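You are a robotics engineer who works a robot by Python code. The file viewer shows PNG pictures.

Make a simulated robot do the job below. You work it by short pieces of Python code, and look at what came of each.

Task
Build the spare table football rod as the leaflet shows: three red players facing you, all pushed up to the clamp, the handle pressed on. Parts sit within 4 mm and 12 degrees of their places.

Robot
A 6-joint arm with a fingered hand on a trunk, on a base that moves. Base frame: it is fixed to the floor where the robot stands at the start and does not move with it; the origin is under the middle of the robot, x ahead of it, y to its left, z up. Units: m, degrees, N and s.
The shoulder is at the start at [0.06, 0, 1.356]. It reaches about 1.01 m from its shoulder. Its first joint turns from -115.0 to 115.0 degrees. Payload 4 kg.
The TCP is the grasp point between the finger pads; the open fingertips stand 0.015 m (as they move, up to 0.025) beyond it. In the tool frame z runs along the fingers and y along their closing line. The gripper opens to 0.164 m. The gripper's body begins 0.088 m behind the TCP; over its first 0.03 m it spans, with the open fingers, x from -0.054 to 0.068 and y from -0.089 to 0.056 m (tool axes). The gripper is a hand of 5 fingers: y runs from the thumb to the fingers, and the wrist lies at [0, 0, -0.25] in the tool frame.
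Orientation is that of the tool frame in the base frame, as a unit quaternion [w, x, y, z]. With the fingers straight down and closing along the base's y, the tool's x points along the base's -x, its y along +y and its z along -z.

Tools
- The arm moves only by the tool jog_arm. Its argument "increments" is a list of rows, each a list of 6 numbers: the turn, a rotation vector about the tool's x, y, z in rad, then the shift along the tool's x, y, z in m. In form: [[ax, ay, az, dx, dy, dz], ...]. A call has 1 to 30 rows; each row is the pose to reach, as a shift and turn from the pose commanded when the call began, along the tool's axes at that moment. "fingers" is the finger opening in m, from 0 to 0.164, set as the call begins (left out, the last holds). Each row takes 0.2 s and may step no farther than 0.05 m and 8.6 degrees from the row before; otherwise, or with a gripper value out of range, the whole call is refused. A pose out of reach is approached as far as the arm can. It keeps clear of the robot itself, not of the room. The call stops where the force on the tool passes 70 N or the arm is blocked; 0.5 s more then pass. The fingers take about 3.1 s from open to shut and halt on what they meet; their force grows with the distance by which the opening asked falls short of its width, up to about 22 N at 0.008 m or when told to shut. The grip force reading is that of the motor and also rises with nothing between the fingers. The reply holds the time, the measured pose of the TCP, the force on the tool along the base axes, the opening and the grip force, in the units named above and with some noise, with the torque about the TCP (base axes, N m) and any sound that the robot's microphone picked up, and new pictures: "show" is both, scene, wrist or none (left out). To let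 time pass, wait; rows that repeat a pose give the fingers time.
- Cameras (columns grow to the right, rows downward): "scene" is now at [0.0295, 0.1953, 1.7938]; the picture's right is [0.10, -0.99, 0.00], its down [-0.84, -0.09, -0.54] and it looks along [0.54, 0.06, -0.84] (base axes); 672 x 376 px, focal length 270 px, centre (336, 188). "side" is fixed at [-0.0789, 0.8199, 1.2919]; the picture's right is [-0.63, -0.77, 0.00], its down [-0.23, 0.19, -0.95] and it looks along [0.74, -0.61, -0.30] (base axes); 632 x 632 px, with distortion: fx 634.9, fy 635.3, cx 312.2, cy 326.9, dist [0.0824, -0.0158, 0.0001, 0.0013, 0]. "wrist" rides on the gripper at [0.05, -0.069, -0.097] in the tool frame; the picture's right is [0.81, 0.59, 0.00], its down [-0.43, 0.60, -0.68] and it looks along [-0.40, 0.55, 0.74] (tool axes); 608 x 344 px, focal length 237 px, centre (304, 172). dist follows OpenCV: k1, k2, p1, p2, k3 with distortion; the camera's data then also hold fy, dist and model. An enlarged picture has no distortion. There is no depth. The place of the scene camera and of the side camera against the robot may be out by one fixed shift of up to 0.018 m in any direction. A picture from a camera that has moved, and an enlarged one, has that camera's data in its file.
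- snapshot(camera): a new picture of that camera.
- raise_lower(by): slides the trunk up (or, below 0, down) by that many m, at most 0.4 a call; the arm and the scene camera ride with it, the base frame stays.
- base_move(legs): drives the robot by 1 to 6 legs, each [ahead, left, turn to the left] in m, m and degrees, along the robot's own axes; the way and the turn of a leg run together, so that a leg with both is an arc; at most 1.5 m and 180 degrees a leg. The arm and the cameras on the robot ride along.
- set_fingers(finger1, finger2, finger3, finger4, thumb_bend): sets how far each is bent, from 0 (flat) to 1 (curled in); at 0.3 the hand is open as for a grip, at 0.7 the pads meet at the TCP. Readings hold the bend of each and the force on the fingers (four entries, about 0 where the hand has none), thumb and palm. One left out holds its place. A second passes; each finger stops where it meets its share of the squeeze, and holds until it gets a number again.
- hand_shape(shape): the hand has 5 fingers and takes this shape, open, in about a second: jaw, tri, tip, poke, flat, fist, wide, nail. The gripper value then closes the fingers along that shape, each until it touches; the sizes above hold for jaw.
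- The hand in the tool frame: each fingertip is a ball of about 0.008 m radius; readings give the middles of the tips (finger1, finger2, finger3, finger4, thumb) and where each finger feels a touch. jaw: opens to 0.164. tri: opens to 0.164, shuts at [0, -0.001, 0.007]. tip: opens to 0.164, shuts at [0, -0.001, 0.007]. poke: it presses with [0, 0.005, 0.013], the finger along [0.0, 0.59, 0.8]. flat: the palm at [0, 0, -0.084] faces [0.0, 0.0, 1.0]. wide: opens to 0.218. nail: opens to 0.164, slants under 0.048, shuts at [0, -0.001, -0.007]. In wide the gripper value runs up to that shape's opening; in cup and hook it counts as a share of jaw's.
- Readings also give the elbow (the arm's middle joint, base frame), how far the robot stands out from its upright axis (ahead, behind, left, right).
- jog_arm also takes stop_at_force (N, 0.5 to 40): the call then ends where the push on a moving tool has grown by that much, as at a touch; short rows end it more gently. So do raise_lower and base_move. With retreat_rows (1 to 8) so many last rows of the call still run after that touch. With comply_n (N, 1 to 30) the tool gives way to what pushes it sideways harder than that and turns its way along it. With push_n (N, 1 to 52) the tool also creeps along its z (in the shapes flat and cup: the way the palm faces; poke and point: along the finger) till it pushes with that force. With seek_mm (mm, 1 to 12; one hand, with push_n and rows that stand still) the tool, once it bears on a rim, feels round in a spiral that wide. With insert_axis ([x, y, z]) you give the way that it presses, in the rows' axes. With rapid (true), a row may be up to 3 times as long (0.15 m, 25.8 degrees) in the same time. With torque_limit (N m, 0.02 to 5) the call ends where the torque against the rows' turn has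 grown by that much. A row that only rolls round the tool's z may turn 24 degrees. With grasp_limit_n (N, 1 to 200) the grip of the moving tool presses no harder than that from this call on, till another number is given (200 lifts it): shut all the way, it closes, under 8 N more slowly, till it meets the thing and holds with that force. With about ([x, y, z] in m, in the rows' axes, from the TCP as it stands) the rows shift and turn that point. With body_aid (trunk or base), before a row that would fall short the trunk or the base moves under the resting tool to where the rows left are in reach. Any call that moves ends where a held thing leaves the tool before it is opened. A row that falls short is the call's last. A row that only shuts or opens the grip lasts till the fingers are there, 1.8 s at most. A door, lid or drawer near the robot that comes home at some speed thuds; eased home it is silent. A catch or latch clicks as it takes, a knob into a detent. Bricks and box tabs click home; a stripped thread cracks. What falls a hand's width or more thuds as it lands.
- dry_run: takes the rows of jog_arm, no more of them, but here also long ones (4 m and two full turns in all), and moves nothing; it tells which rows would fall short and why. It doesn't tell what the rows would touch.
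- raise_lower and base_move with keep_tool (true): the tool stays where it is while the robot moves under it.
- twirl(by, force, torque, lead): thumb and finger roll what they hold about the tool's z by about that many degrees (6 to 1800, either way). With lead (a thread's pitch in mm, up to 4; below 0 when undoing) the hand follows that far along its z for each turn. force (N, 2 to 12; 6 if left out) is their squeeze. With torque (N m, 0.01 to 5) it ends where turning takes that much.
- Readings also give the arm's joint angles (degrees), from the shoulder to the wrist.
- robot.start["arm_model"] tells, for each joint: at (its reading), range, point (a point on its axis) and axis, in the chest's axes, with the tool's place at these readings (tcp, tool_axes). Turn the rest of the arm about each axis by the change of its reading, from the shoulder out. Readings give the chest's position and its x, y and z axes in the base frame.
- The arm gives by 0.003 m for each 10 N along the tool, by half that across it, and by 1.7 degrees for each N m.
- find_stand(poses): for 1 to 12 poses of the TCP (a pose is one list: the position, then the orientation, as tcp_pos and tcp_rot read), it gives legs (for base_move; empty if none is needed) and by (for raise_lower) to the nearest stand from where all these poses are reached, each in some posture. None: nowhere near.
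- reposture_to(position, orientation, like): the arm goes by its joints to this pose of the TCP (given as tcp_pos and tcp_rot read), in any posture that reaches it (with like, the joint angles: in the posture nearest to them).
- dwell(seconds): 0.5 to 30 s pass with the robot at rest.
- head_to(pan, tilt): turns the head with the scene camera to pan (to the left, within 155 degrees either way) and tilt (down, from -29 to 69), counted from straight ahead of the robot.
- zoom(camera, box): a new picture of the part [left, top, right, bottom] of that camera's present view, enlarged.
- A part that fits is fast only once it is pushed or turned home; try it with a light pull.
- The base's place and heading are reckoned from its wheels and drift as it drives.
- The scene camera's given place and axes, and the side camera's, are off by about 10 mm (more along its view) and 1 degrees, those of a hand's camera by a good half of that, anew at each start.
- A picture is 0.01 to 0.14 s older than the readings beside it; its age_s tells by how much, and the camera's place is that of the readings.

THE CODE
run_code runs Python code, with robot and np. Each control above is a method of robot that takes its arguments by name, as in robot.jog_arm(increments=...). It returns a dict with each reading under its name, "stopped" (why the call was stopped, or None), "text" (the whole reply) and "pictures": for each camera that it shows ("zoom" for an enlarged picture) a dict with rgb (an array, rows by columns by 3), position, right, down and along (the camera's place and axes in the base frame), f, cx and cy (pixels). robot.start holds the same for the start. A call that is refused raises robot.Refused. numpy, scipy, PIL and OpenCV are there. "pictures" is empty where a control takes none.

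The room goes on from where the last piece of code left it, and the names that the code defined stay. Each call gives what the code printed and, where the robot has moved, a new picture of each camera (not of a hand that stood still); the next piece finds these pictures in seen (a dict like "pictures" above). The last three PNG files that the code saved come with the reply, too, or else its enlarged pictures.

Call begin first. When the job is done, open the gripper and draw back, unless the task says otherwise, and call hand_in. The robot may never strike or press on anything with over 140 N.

Request:
begin()

```text
The code runs in /workdir/runs/start0.
time_s: 0.0
tcp_pos: [0.4907, -0.1311, 1.1902]
tcp_rot: [0.0, 0.0, 1.0, 0.0]
ft_force: [0.6, 0.4, 0.3]
moment: [0.0, 0.0, 0.0]
finger_gap: 0.1641
grip_force: 0.0
shape: jaw
bend: [0.3, 0.3, 0.3, 0.3, 0.3]
finger forces: [0.1, 0.0, 0.1, 0.0, 0.1, 0.0]
fingertips: [[0.085, -0.028, 0.0071], [0.0527, 0.0732, 0.0071], [-0.0529, 0.0729, 0.0071], [-0.0853, -0.0281, 0.0066], [-0.0001, -0.0901, 0.0072]]
joint angles: [17.1, 14.4, 0.0, 118.5, 0.0, 47.1, -107.1]
elbow: [0.1798, -0.0356, 1.6857]
trunk travel left (down, up): [-0.884, 0.106]
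robot x, y, heading: [-0.001, -0.0019, -0.0]
stands out: [0.586, 0.308, 0.308, 0.308]
chest position: [0.002, 0.0005, 1.3553]
chest axes: [[1.0, 0.0, -0.0011], [0.0, 1.0, -0.0004], [0.0011, 0.0004, 1.0]]
head pan, tilt: [5.9, 57.0]
at 0 s; pictures: scene, wrist, side
```

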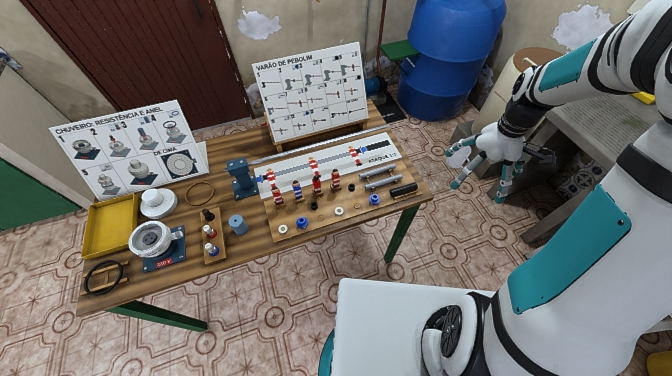

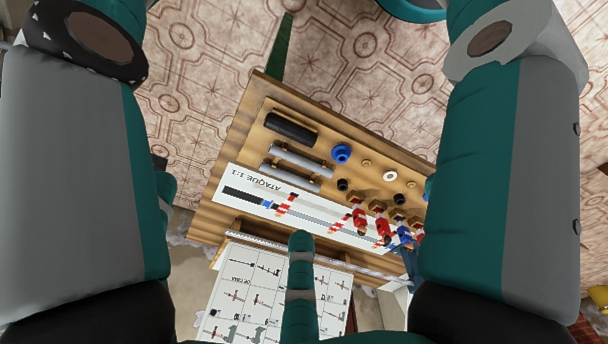

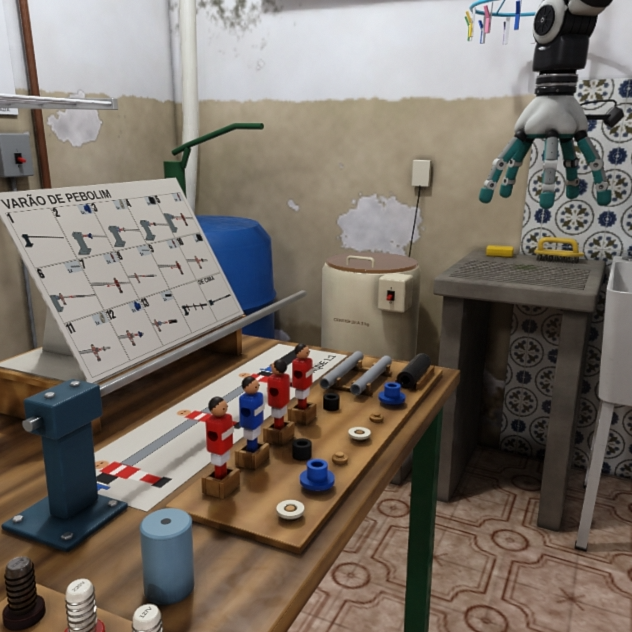

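```python
from PIL import Image
import cv2
def save(pic,name):
    Image.fromarray(np.asarray(pic['rgb']).astype(np.uint8)).save(name)
r=robot.zoom(camera='scene',box=[245,35,375,150])
print(r['text'])
print({k:(v if k!='rgb' else v.shape) for k,v in r['pictures']['zoom'].items()})
save(r['pictures']['zoom'],'a.png')
r=robot.zoom(camera='side',box=[0,170,250,400]); save(r['pictures']['zoom'],'b.png')
r=robot.zoom(camera='scene',box=[220,125,440,255]); save(r['pictures']['zoom'],'c.png')
print(robot.start.keys())
print(robot.start['arm_model'])
```

```text
3.27 times; it has an f, cx and cy of its own
{'position': array([0.0295, 0.1953, 1.7938]), 'right': array([ 1.032e-01, -9.947e-01,  3.000e-04]), 'down': array([-0.8351, -0.0868, -0.5433]), 'along': array([ 0.5404,  0.0558, -0.8396]), 'f': 881.2, 'cx': 421.0, 'cy': 500.2, 'age_s': 0.028, 'rgb': (376, 672, 3)}
dict_keys(['stopped', 'text', 'time_s', 'tcp_pos', 'tcp_rot', 'ft_force', 'moment', 'finger_gap', 'grip_force', 'shape', 'bend', 'finger forces', 'fingertips', 'joint angles', 'elbow', 'trunk travel left (down, up)', 'robot x, y, heading', 'stands out', 'chest position', 'chest axes', 'head pan, tilt', 'pictures', 'arm_model'])
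{'at': [17.07, 14.4, 0.0, 118.48, -0.01, 47.13, -107.07], 'range': [[-112.0, 112.0], [-18.0, 155.0], [0.0, 0.0], [2.0, 147.0], [-164.0, 164.0], [-81.0, 81.0], [-172.0, 172.0]], 'point': [[0.0586, -0.0005, -0.0996], [0.0585, -0.0006, 0.0004], [0.0836, -0.0083, 0.1029], [0.1781, -0.0375, 0.3325], [0.2941, -0.0731, 0.2731], [0.4869, -0.1322, 0.0863], [0.487, -0.1321, 0.0163]], 'axis': [[0.0011, 0.0004, -1.0], [0.2935, 0.956, 0.0007], [0.0, 0.0, 0.0], [0.2935, 0.956, 0.0007], [0.7013, -0.2148, -0.6798], [0.2934, 0.956, 0.0006], [0.001, 0.0003, -1.0]], 'slides': [False, False, False, False, False, False, False], 'tcp': [0.4871, -0.1321, -0.1637], 'tool_axes': [[-1.0, -0.0001, -0.001], [-0.0001, 1.0, 0.0003], [0.001, 0.0003, -1.0]]}
at 0 s; pictures: a.png, b.png, c.png
```

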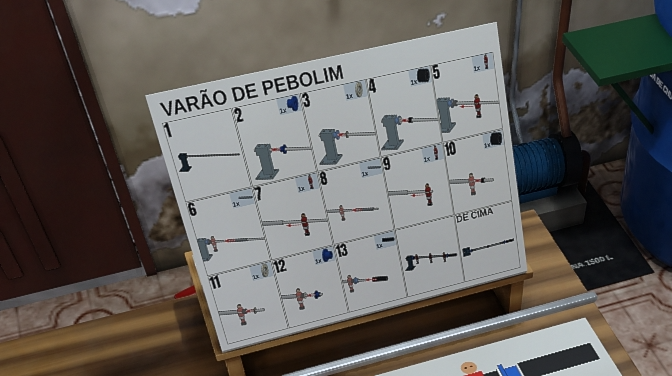

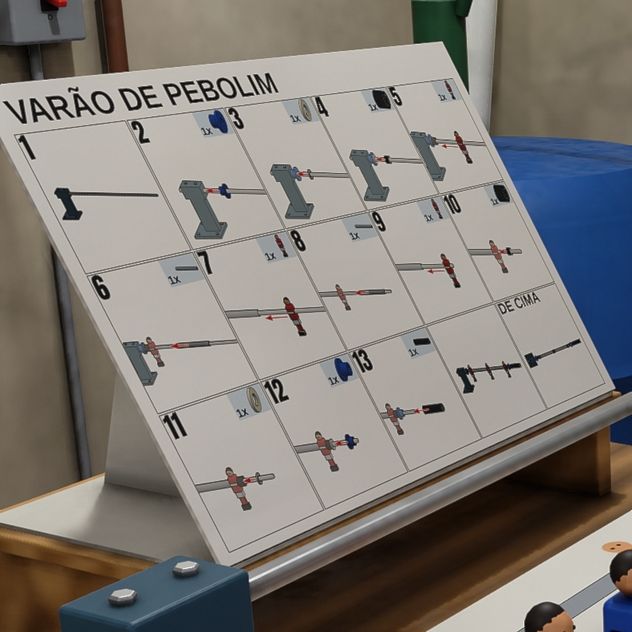

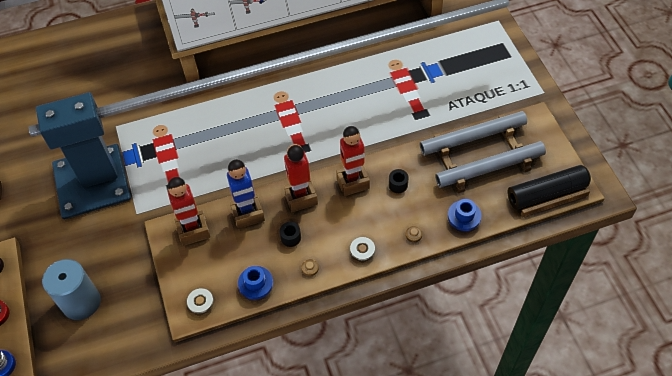

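```python
def Z(cam,box,name=None,up=1):
    r=robot.zoom(camera=cam,box=[float(b) for b in box]); p=r['pictures']['zoom']
    if name:
        im=Image.fromarray(np.asarray(p['rgb']).astype(np.uint8))
        if up!=1: im=im.resize((int(im.width*up),int(im.height*up)),Image.LANCZOS)
        im.save(name)
    return p
Z('side',[45,190,150,295],'a.png',1.5)
Z('side',[115,190,220,295],'b.png',1.5)
Z('side',[55,280,160,385],'c.png',1.5)
```

```text
at 0 s; pictures: a.png, b.png, c.png
```

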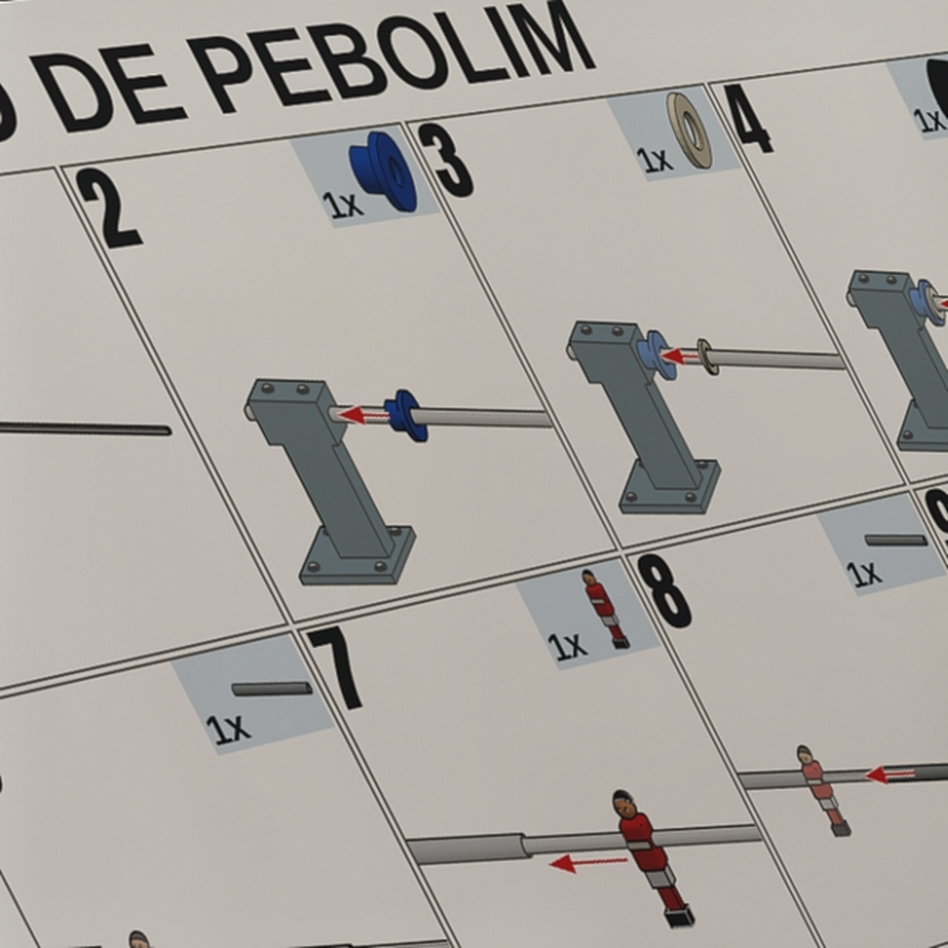

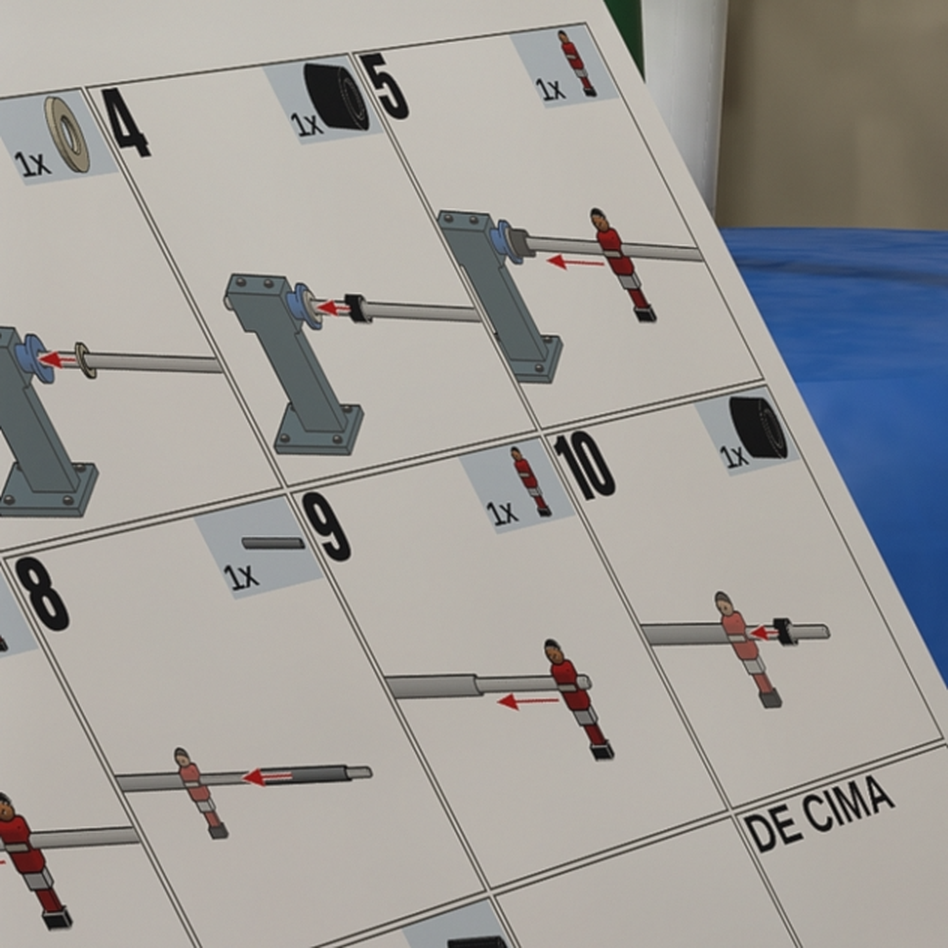

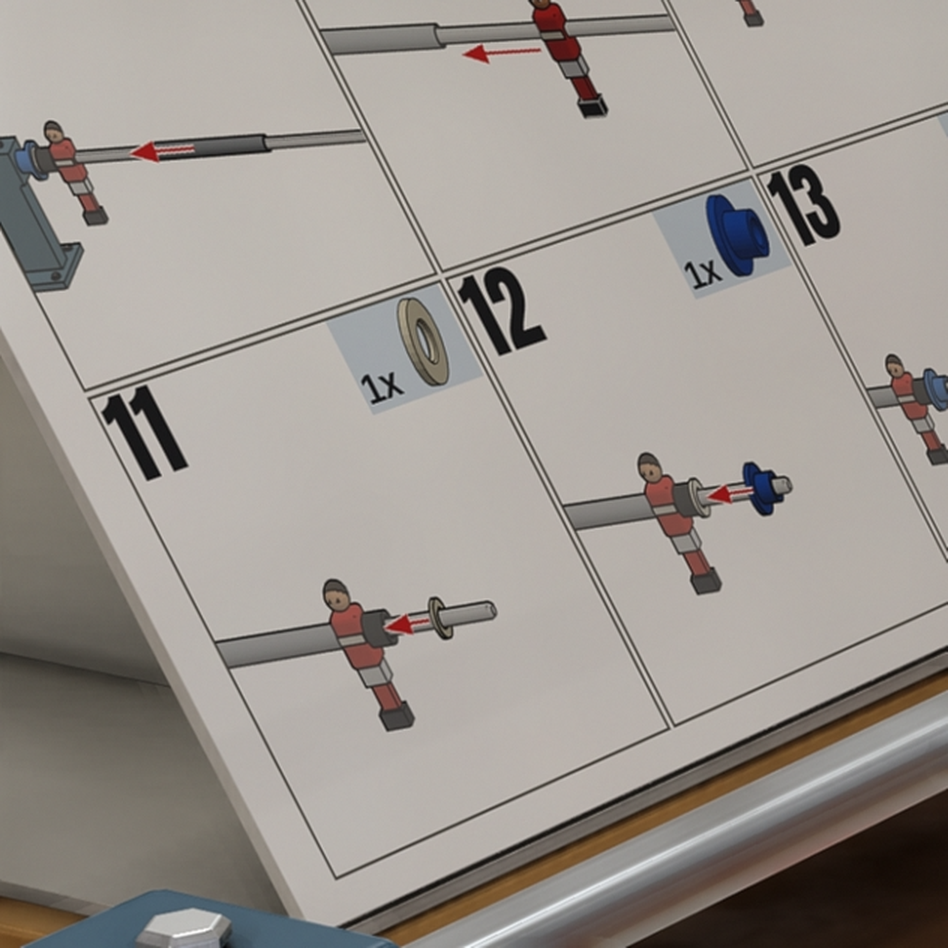

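```python
Z('scene',[255,52,367,115],'a.png',2)
Z('scene',[260,85,372,148],'b.png',2)
Z('scene',[255,140,367,203],'c.png',2)
```

```text
at 0 s; pictures: a.png, b.png, c.png
```

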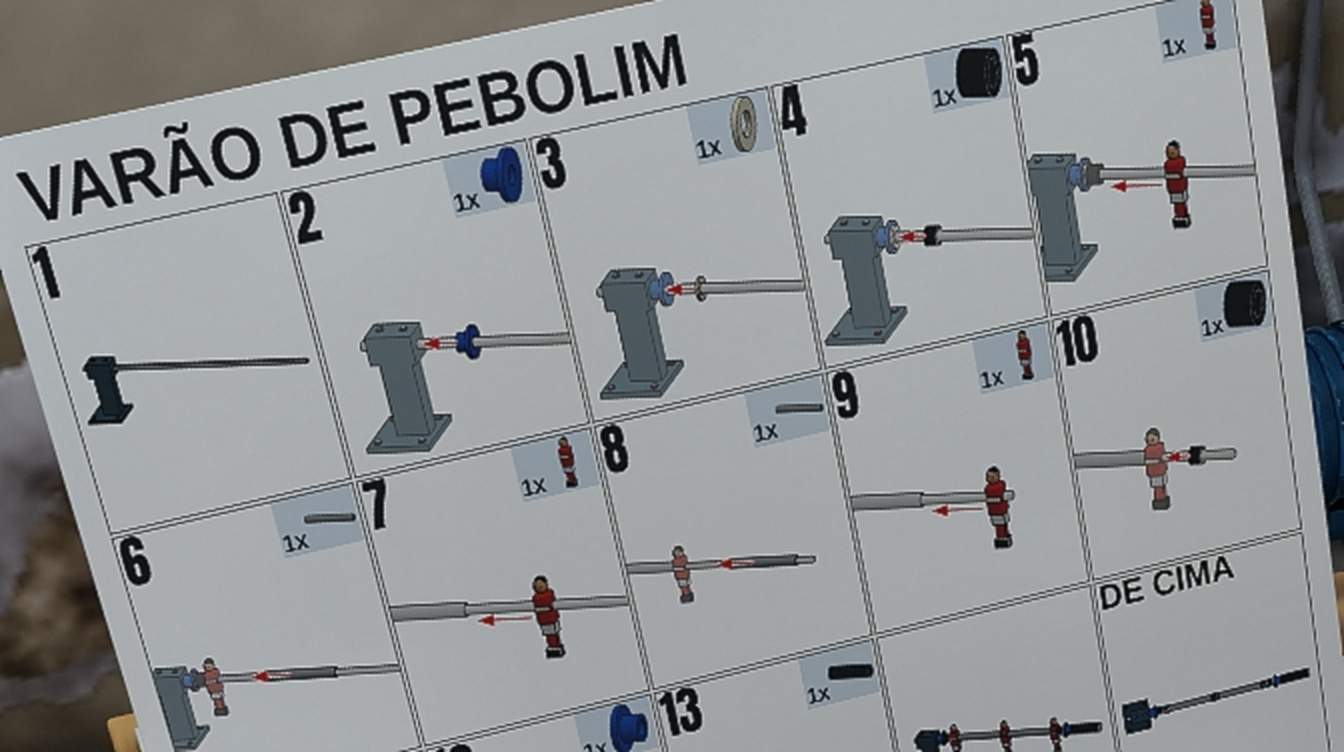

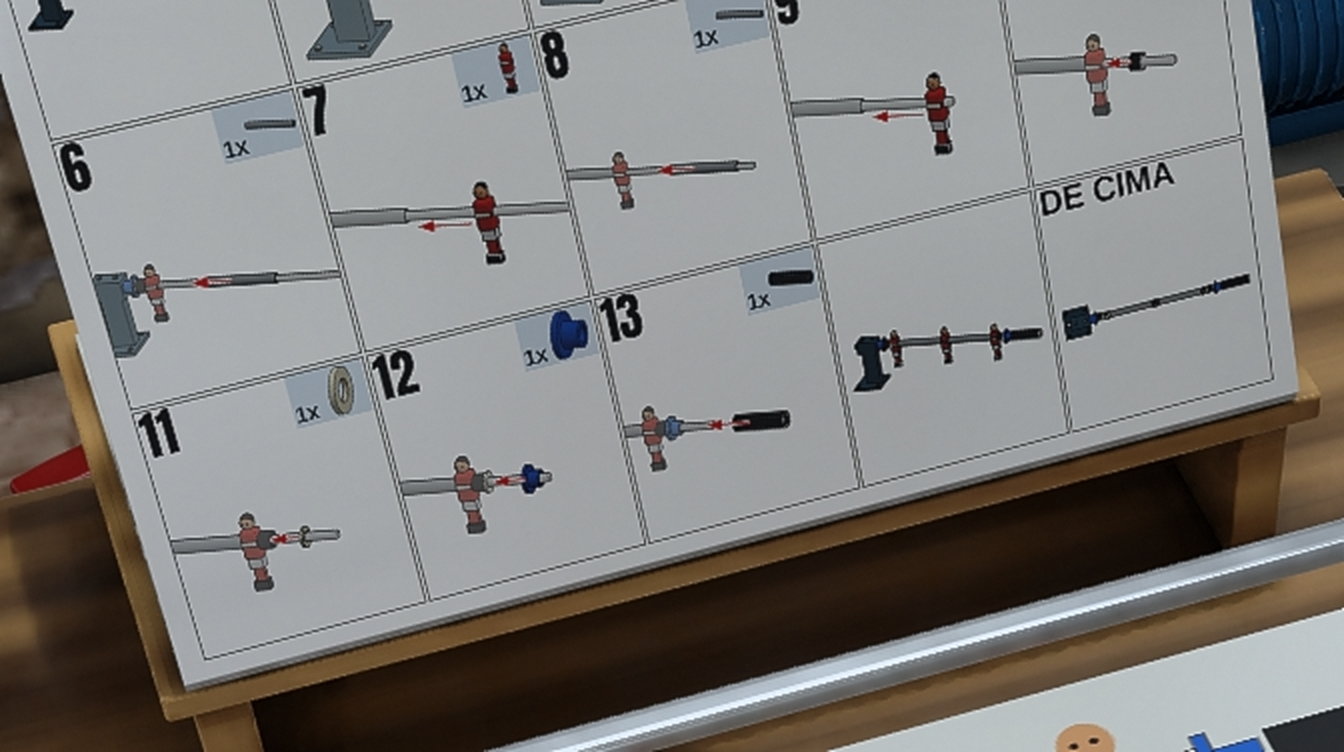

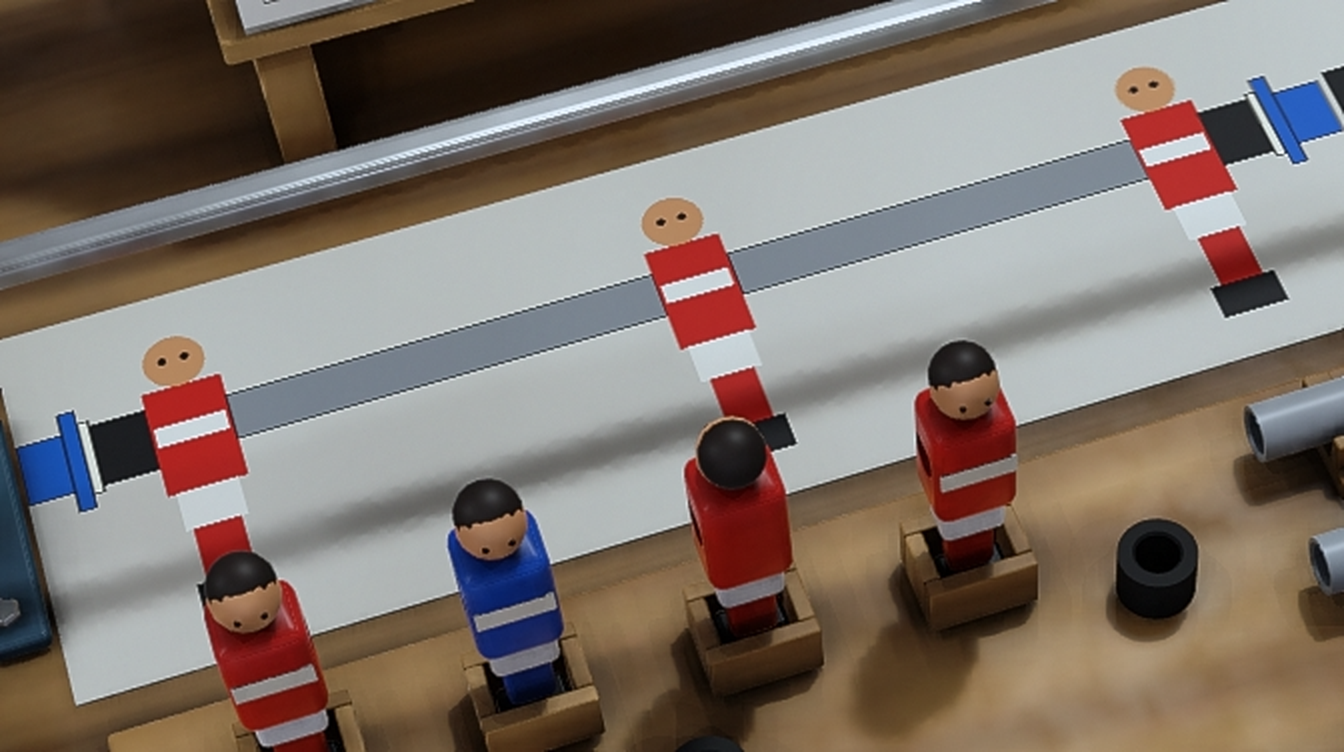

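```python
Z('side',[185,335,325,475],'a.png',1.7)
Z('side',[305,335,445,475],'b.png',1.7)
Z('side',[255,415,395,555],'c.png',1.7)
```

```text
at 0 s; pictures: a.png, b.png, c.png
```

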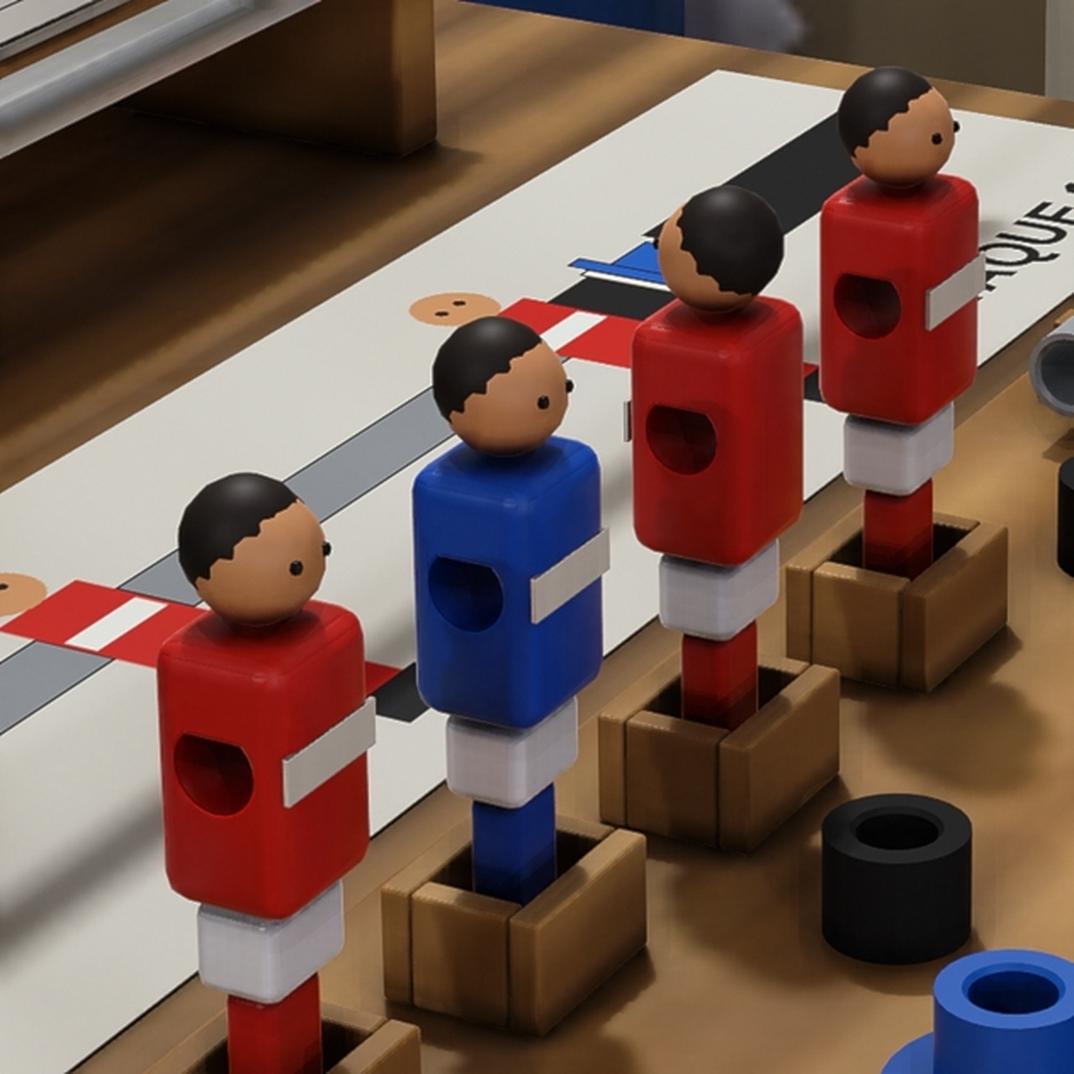

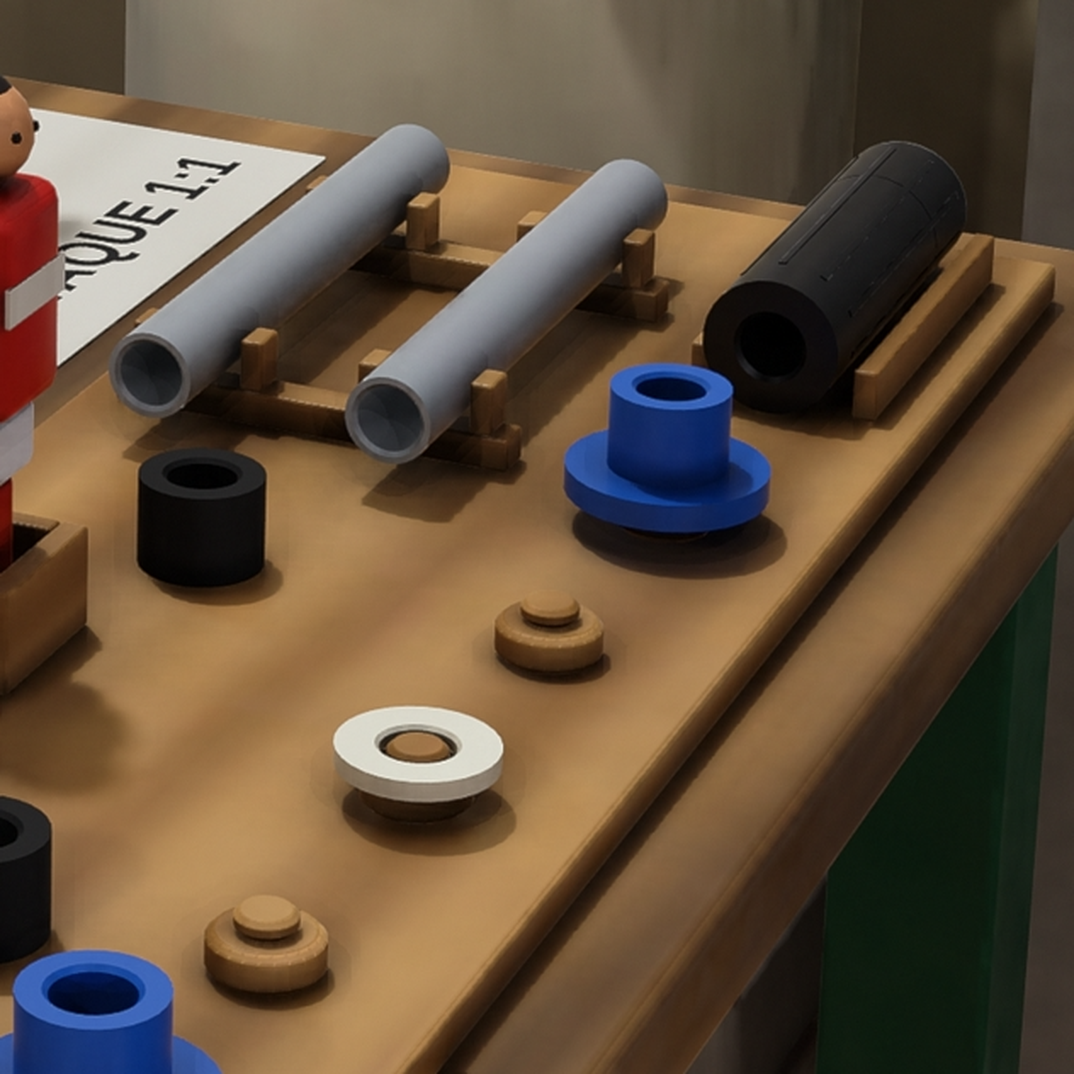

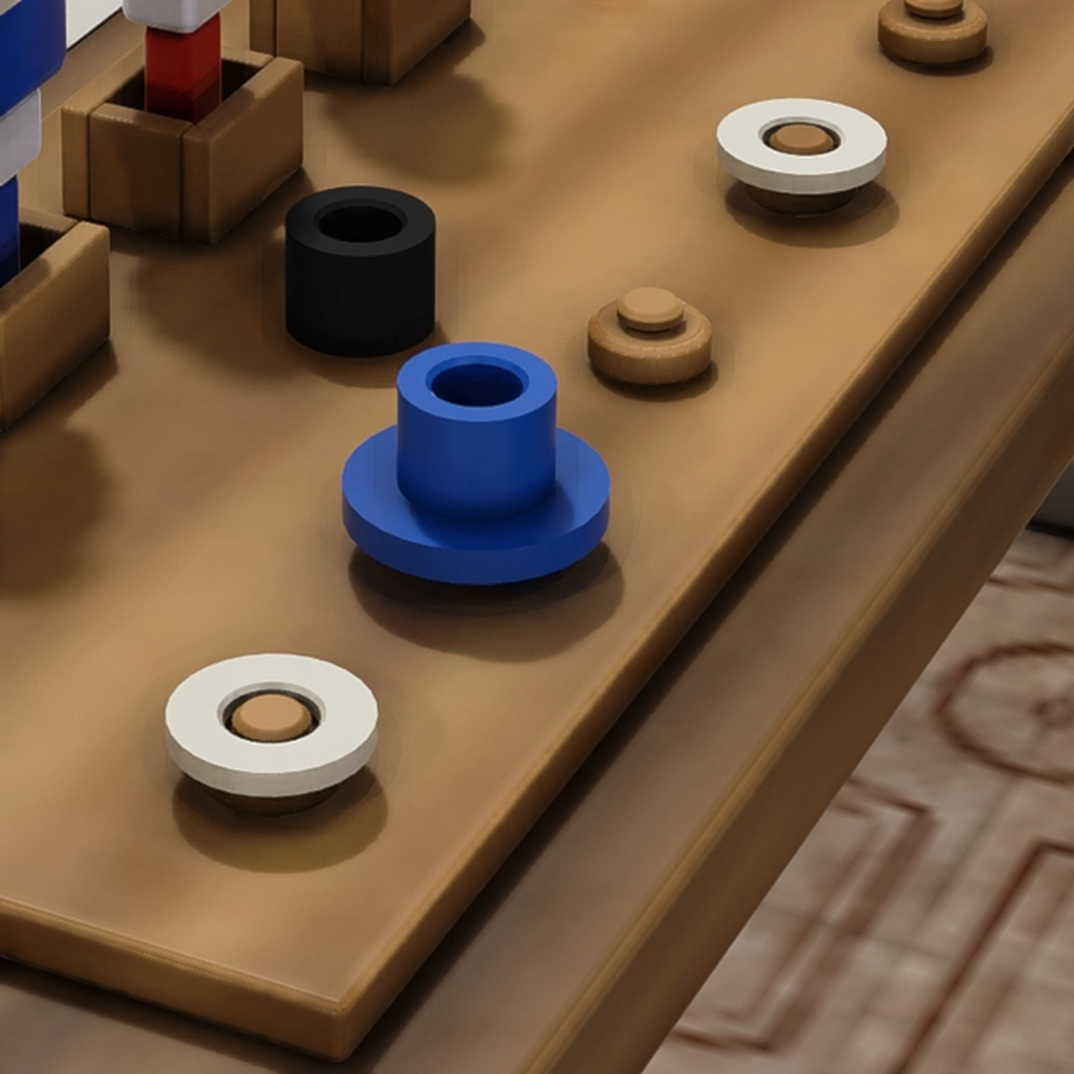

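```python
Z('scene',[262,180,374,243],'a.png',2)
Z('scene',[325,155,437,218],'b.png',2)
Z('side',[230,260,335,365],'c.png',1.5)
```

```text
at 0 s; pictures: a.png, b.png, c.png
```

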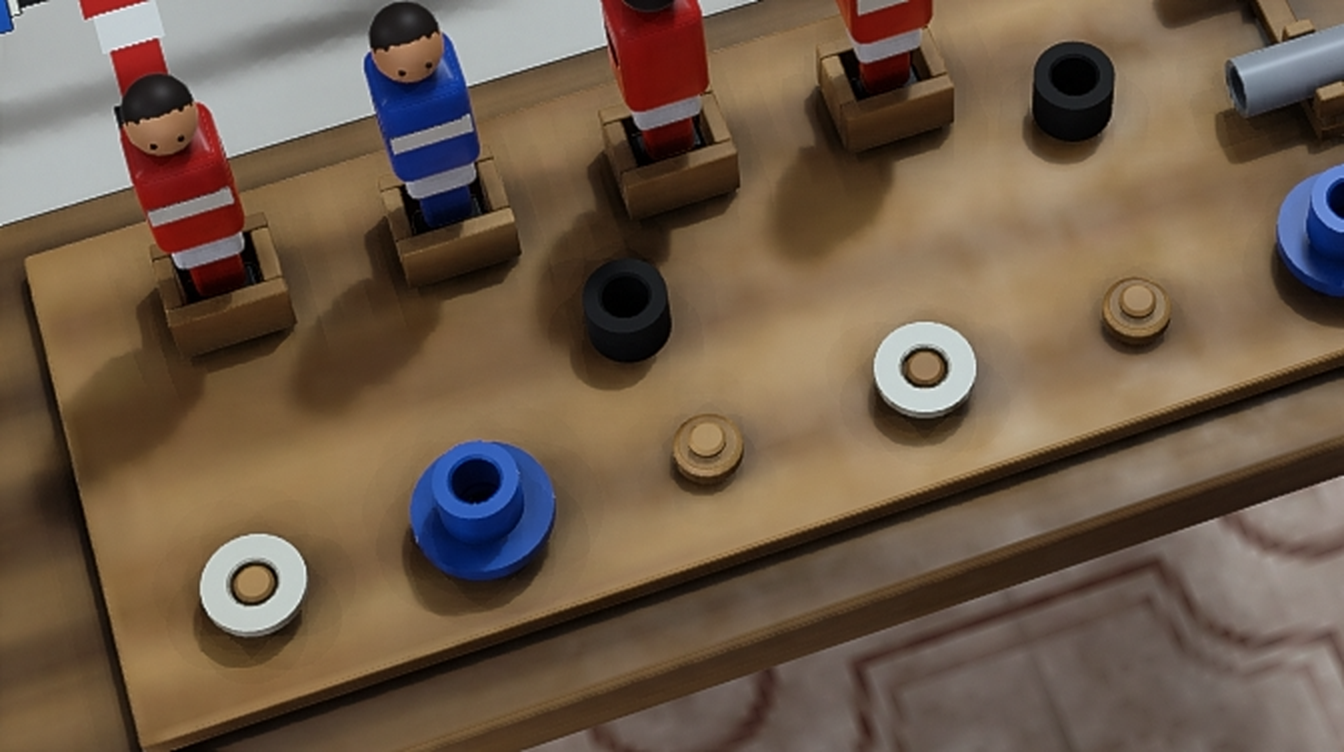

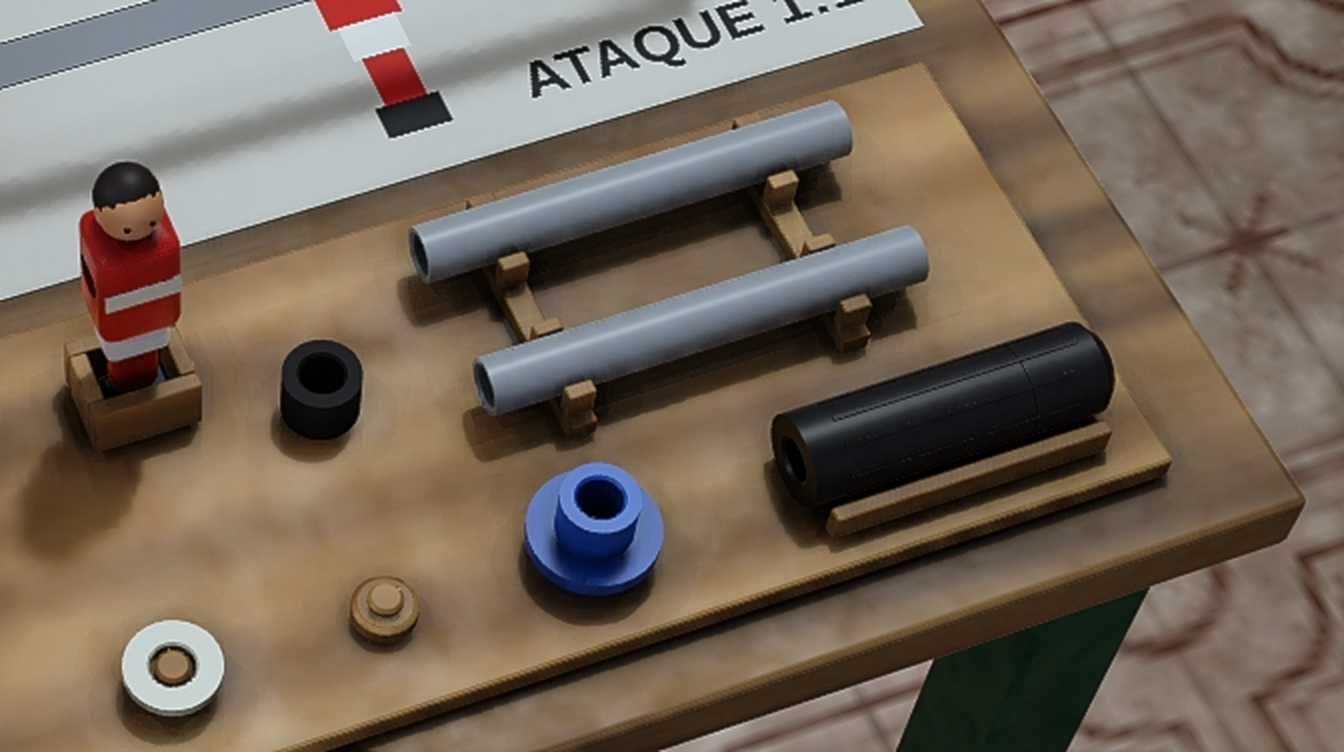

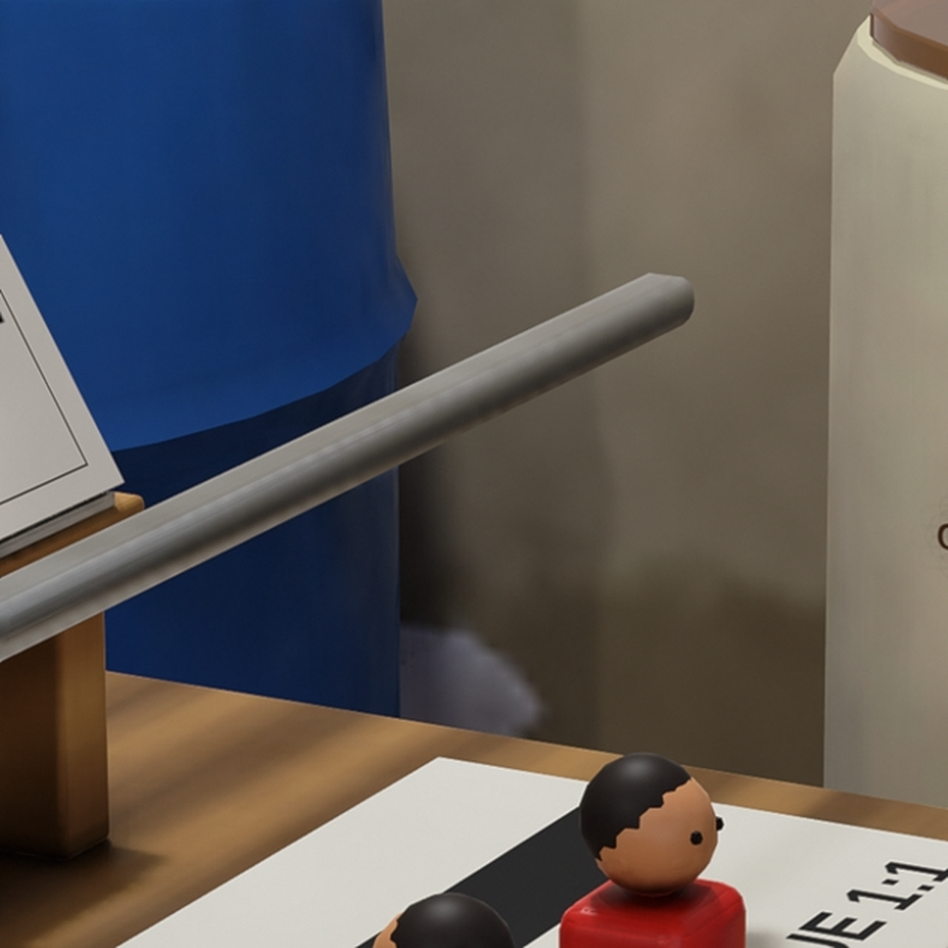

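```python
from scipy.spatial.transform import Rotation as Rot
np.set_printoptions(precision=4,suppress=True,linewidth=150)
PICS={}
def Z(cam,box,name=None,up=1):
    r=robot.zoom(camera=cam,box=[float(b) for b in box]); p=dict(r['pictures']['zoom'])
    im=Image.fromarray(np.asarray(p['rgb']).astype(np.uint8))
    if up!=1:
        w,h=im.width,im.height
        im=im.resize((int(w*up),int(h*up)),Image.LANCZOS)
        p['rgb']=np.array(im); p['f']*=up; p['cx']*=up; p['cy']*=up
    p['cam']=cam
    if name:
        im.save(name+'.png'); PICS[name]=p
    return p
def ray(p,u,v):
    if isinstance(p,str): p=PICS[p]
    d=np.array(p['along'])+np.array(p['right'])*(u-p['cx'])/p['f']+np.array(p['down'])*(v-p['cy'])/p.get('fy',p['f'])
    return np.array(p['position']),d/np.linalg.norm(d)
def tri(*obs):
    A=np.zeros((3,3));b=np.zeros(3);rs=[]
    for p,u,v in obs:
        o,d=ray(p,u,v);M=np.eye(3)-np.outer(d,d);A+=M;b+=M@o;rs.append((o,M))
    x=np.linalg.solve(A,b)
    return x,[round(float(np.linalg.norm(M@(x-o))),4) for o,M in rs]
def onz(p,u,v,z):
    o,d=ray(p,u,v);return o+d*(z-o[2])/d[2]
def proj(p,X):
    if isinstance(p,str): p=PICS[p]
    d=np.array(X)-p['position'];z=d@p['along']
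    return np.array([p['cx']+p['f']*(d@p['right'])/z,p['cy']+p.get('fy',p['f'])*(d@p['down'])/z])
Z('scene',[220,120,440,250],'s1',2)
Z('side',[0,200,470,600],'d1',2)
for k in ('s1','d1'): print({a:(b if a!='rgb' else b.shape) for a,b in PICS[k].items()})
```

```text
{'position': array([0.0295, 0.1953, 1.7938]), 'right': array([ 0.1032, -0.9947,  0.0003]), 'down': array([-0.8351, -0.0868, -0.5433]), 'along': array([ 0.5404,  0.0558, -0.8396]), 'f': 1559.0, 'cx': 706.8, 'cy': 393.4, 'age_s': 0.028, 'rgb': (752, 1344, 3), 'cam': 'scene'}
{'position': array([-0.0789,  0.8199,  1.2919]), 'right': array([-0.6347, -0.7728,  0.    ]), 'down': array([-0.2322,  0.1907, -0.9538]), 'along': array([ 0.7371, -0.6053, -0.3005]), 'f': 1731.4, 'cx': 836.4, 'cy': 437.4, 'age_s': 0.103, 'rgb': (1264, 1264, 3), 'cam': 'side'}
at 0 s; pictures: s1.png, d1.png
```

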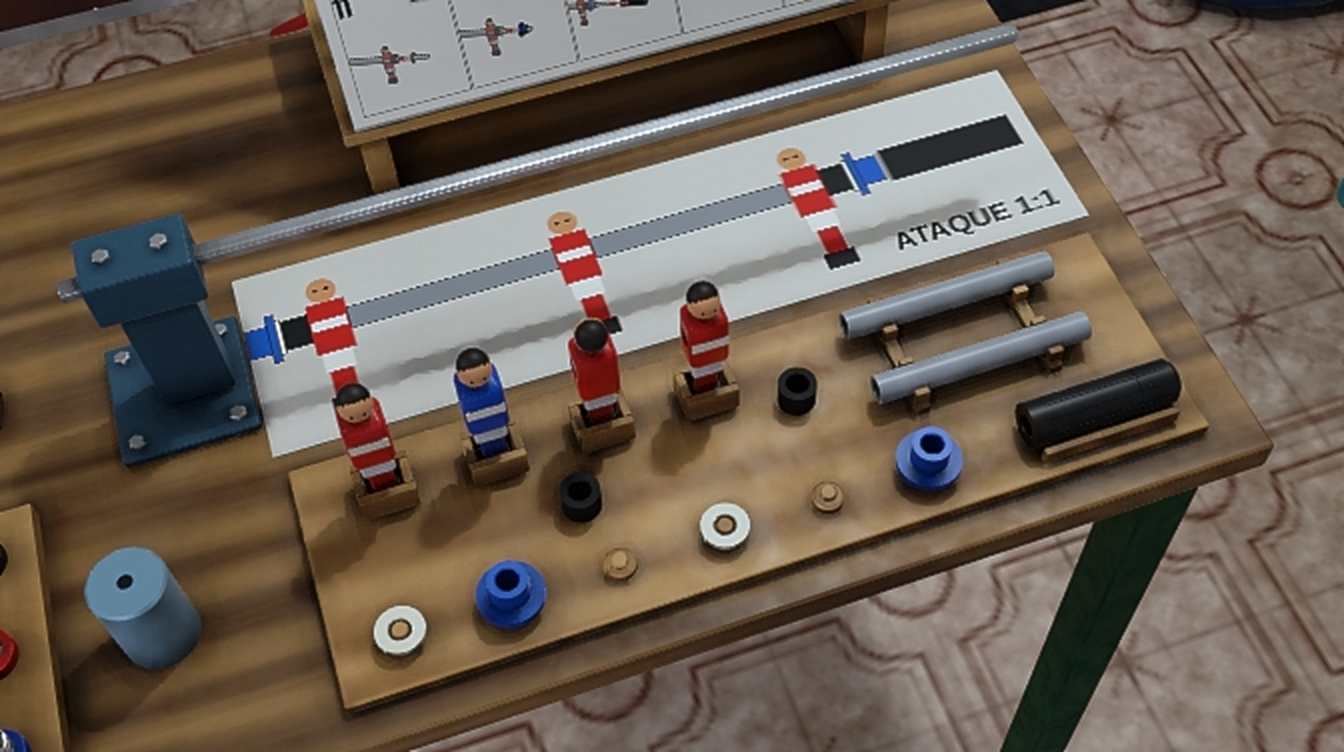

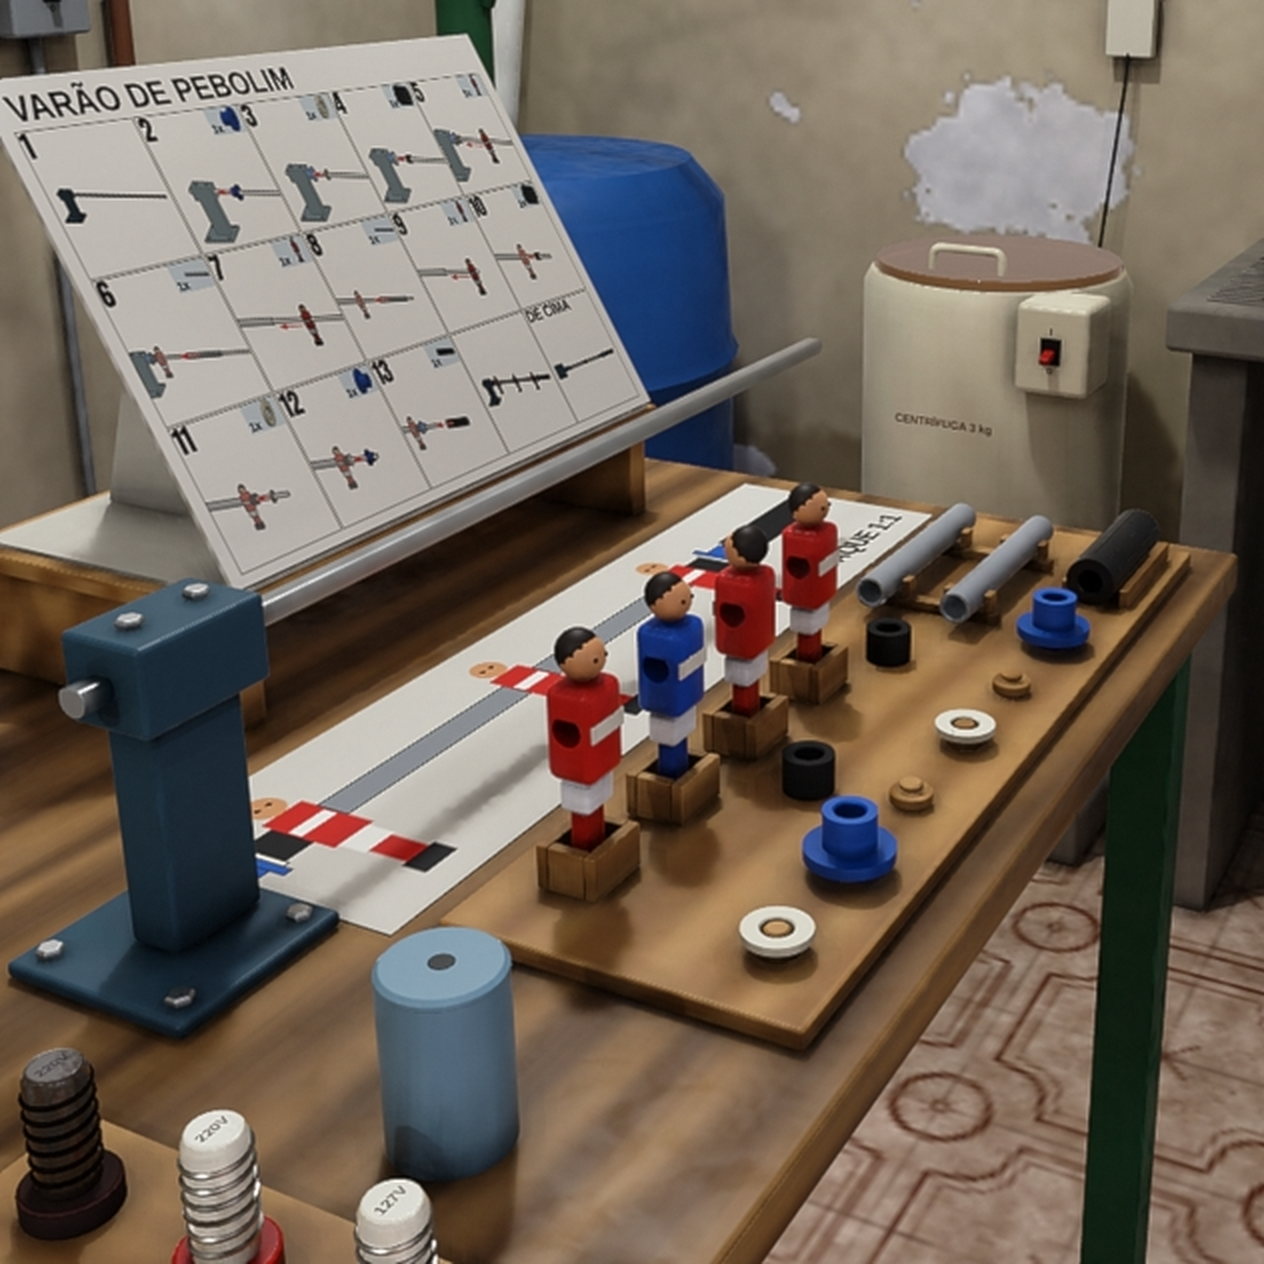

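```python
pts={'washer1':((400,629),(777,928)),'washer2':((725,525),(965,722)),'bear1':((508,576),(850,809)),'bear2':((931,442),(1053,595)),
'peg1':((619,559),(911,782)),'peg2':((828,490),(1011,674)),'bump1':((579,488),(808,752)),'bump2':((797,380),(888,627)),
'head1':((353,403),(581,654)),'headB':((474,367),(669,596)),'head2':((591,337),(746,546)),'head3':((702,299),(809,504)),
'rodtip':((1015,35),(815,345)),'rodback':((62,291),(72,702)),'boltA':((99,256),(128,620)),'boltB':((157,240),(196,590)),
'trayFL':((346,707),(805,1034)),'trayFR':((1207,426),(1190,548)),'paperBR':((997,71),(746,484)),'paperFL':((274,456),(390,934)),
'tube1L':((844,325),(871,593)),'tube2L':((877,388),(954,606)),'handleL':((1024,425),(1088,580)),'tabcorner':((1272,446),(1237,555)),'cyl':((124,582),(440,961))}
for k,(a,b) in pts.items():
    print(k,*tri(('s1',*a),('d1',*b)))
```

```text
washer1 [0.4254 0.4351 0.8736] [0.0028, 0.0028]
washer2 [0.5236 0.2346 0.8678] [0.0014, 0.0014]
bear1 [0.4595 0.3683 0.8919] [0.0013, 0.0013]
bear2 [0.5911 0.0997 0.8845] [0.0003, 0.0003]
peg1 [0.4908 0.302  0.8691] [0.0019, 0.0019]
peg2 [0.5586 0.1667 0.8636] [0.0, 0.0]
bump1 [0.5344 0.3341 0.8793] [0.0006, 0.0006]
bump2 [0.6375 0.1934 0.8745] [0.0015, 0.0015]
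head1 [0.5258 0.4677 0.9756] [0.0004, 0.0004]
headB [0.5614 0.3981 0.9731] [0.0009, 0.0009]
head2 [0.5936 0.3282 0.9716] [0.0004, 0.0004]
head3 [0.6304 0.2595 0.9698] [0.0023, 0.0023]
rodtip [0.8827 0.0553 0.9785] [0.0046, 0.0046]
rodback [0.5773 0.6638 0.9948] [0.0014, 0.0014]
boltA [0.5905 0.636  1.0173] [0.0018, 0.0018]
boltB [0.6067 0.6035 1.0167] [0.0023, 0.0023]
trayFL [0.3743 0.4606 0.8622] [0.0028, 0.0028]
trayFR [ 0.6464 -0.099   0.8497] [0.0001, 0.0001]
paperBR [0.9815 0.0475 0.843 ] [0.0046, 0.0046]
paperFL [0.5508 0.5535 0.8572] [0.0014, 0.0014]
tube1L [0.6898 0.1627 0.8717] [0.0021, 0.0021]
tube2L [0.6391 0.1372 0.8719] [0.0007, 0.0007]
handleL [0.6223 0.0336 0.8673] [0.0002, 0.0002]
tabcorner [ 0.6444 -0.1497  0.8327] [0.0008, 0.0008]
cyl [0.4125 0.5936 0.9332] [0.0023, 0.0023]
at 0 s; pictures: none, as the robot has not moved
```

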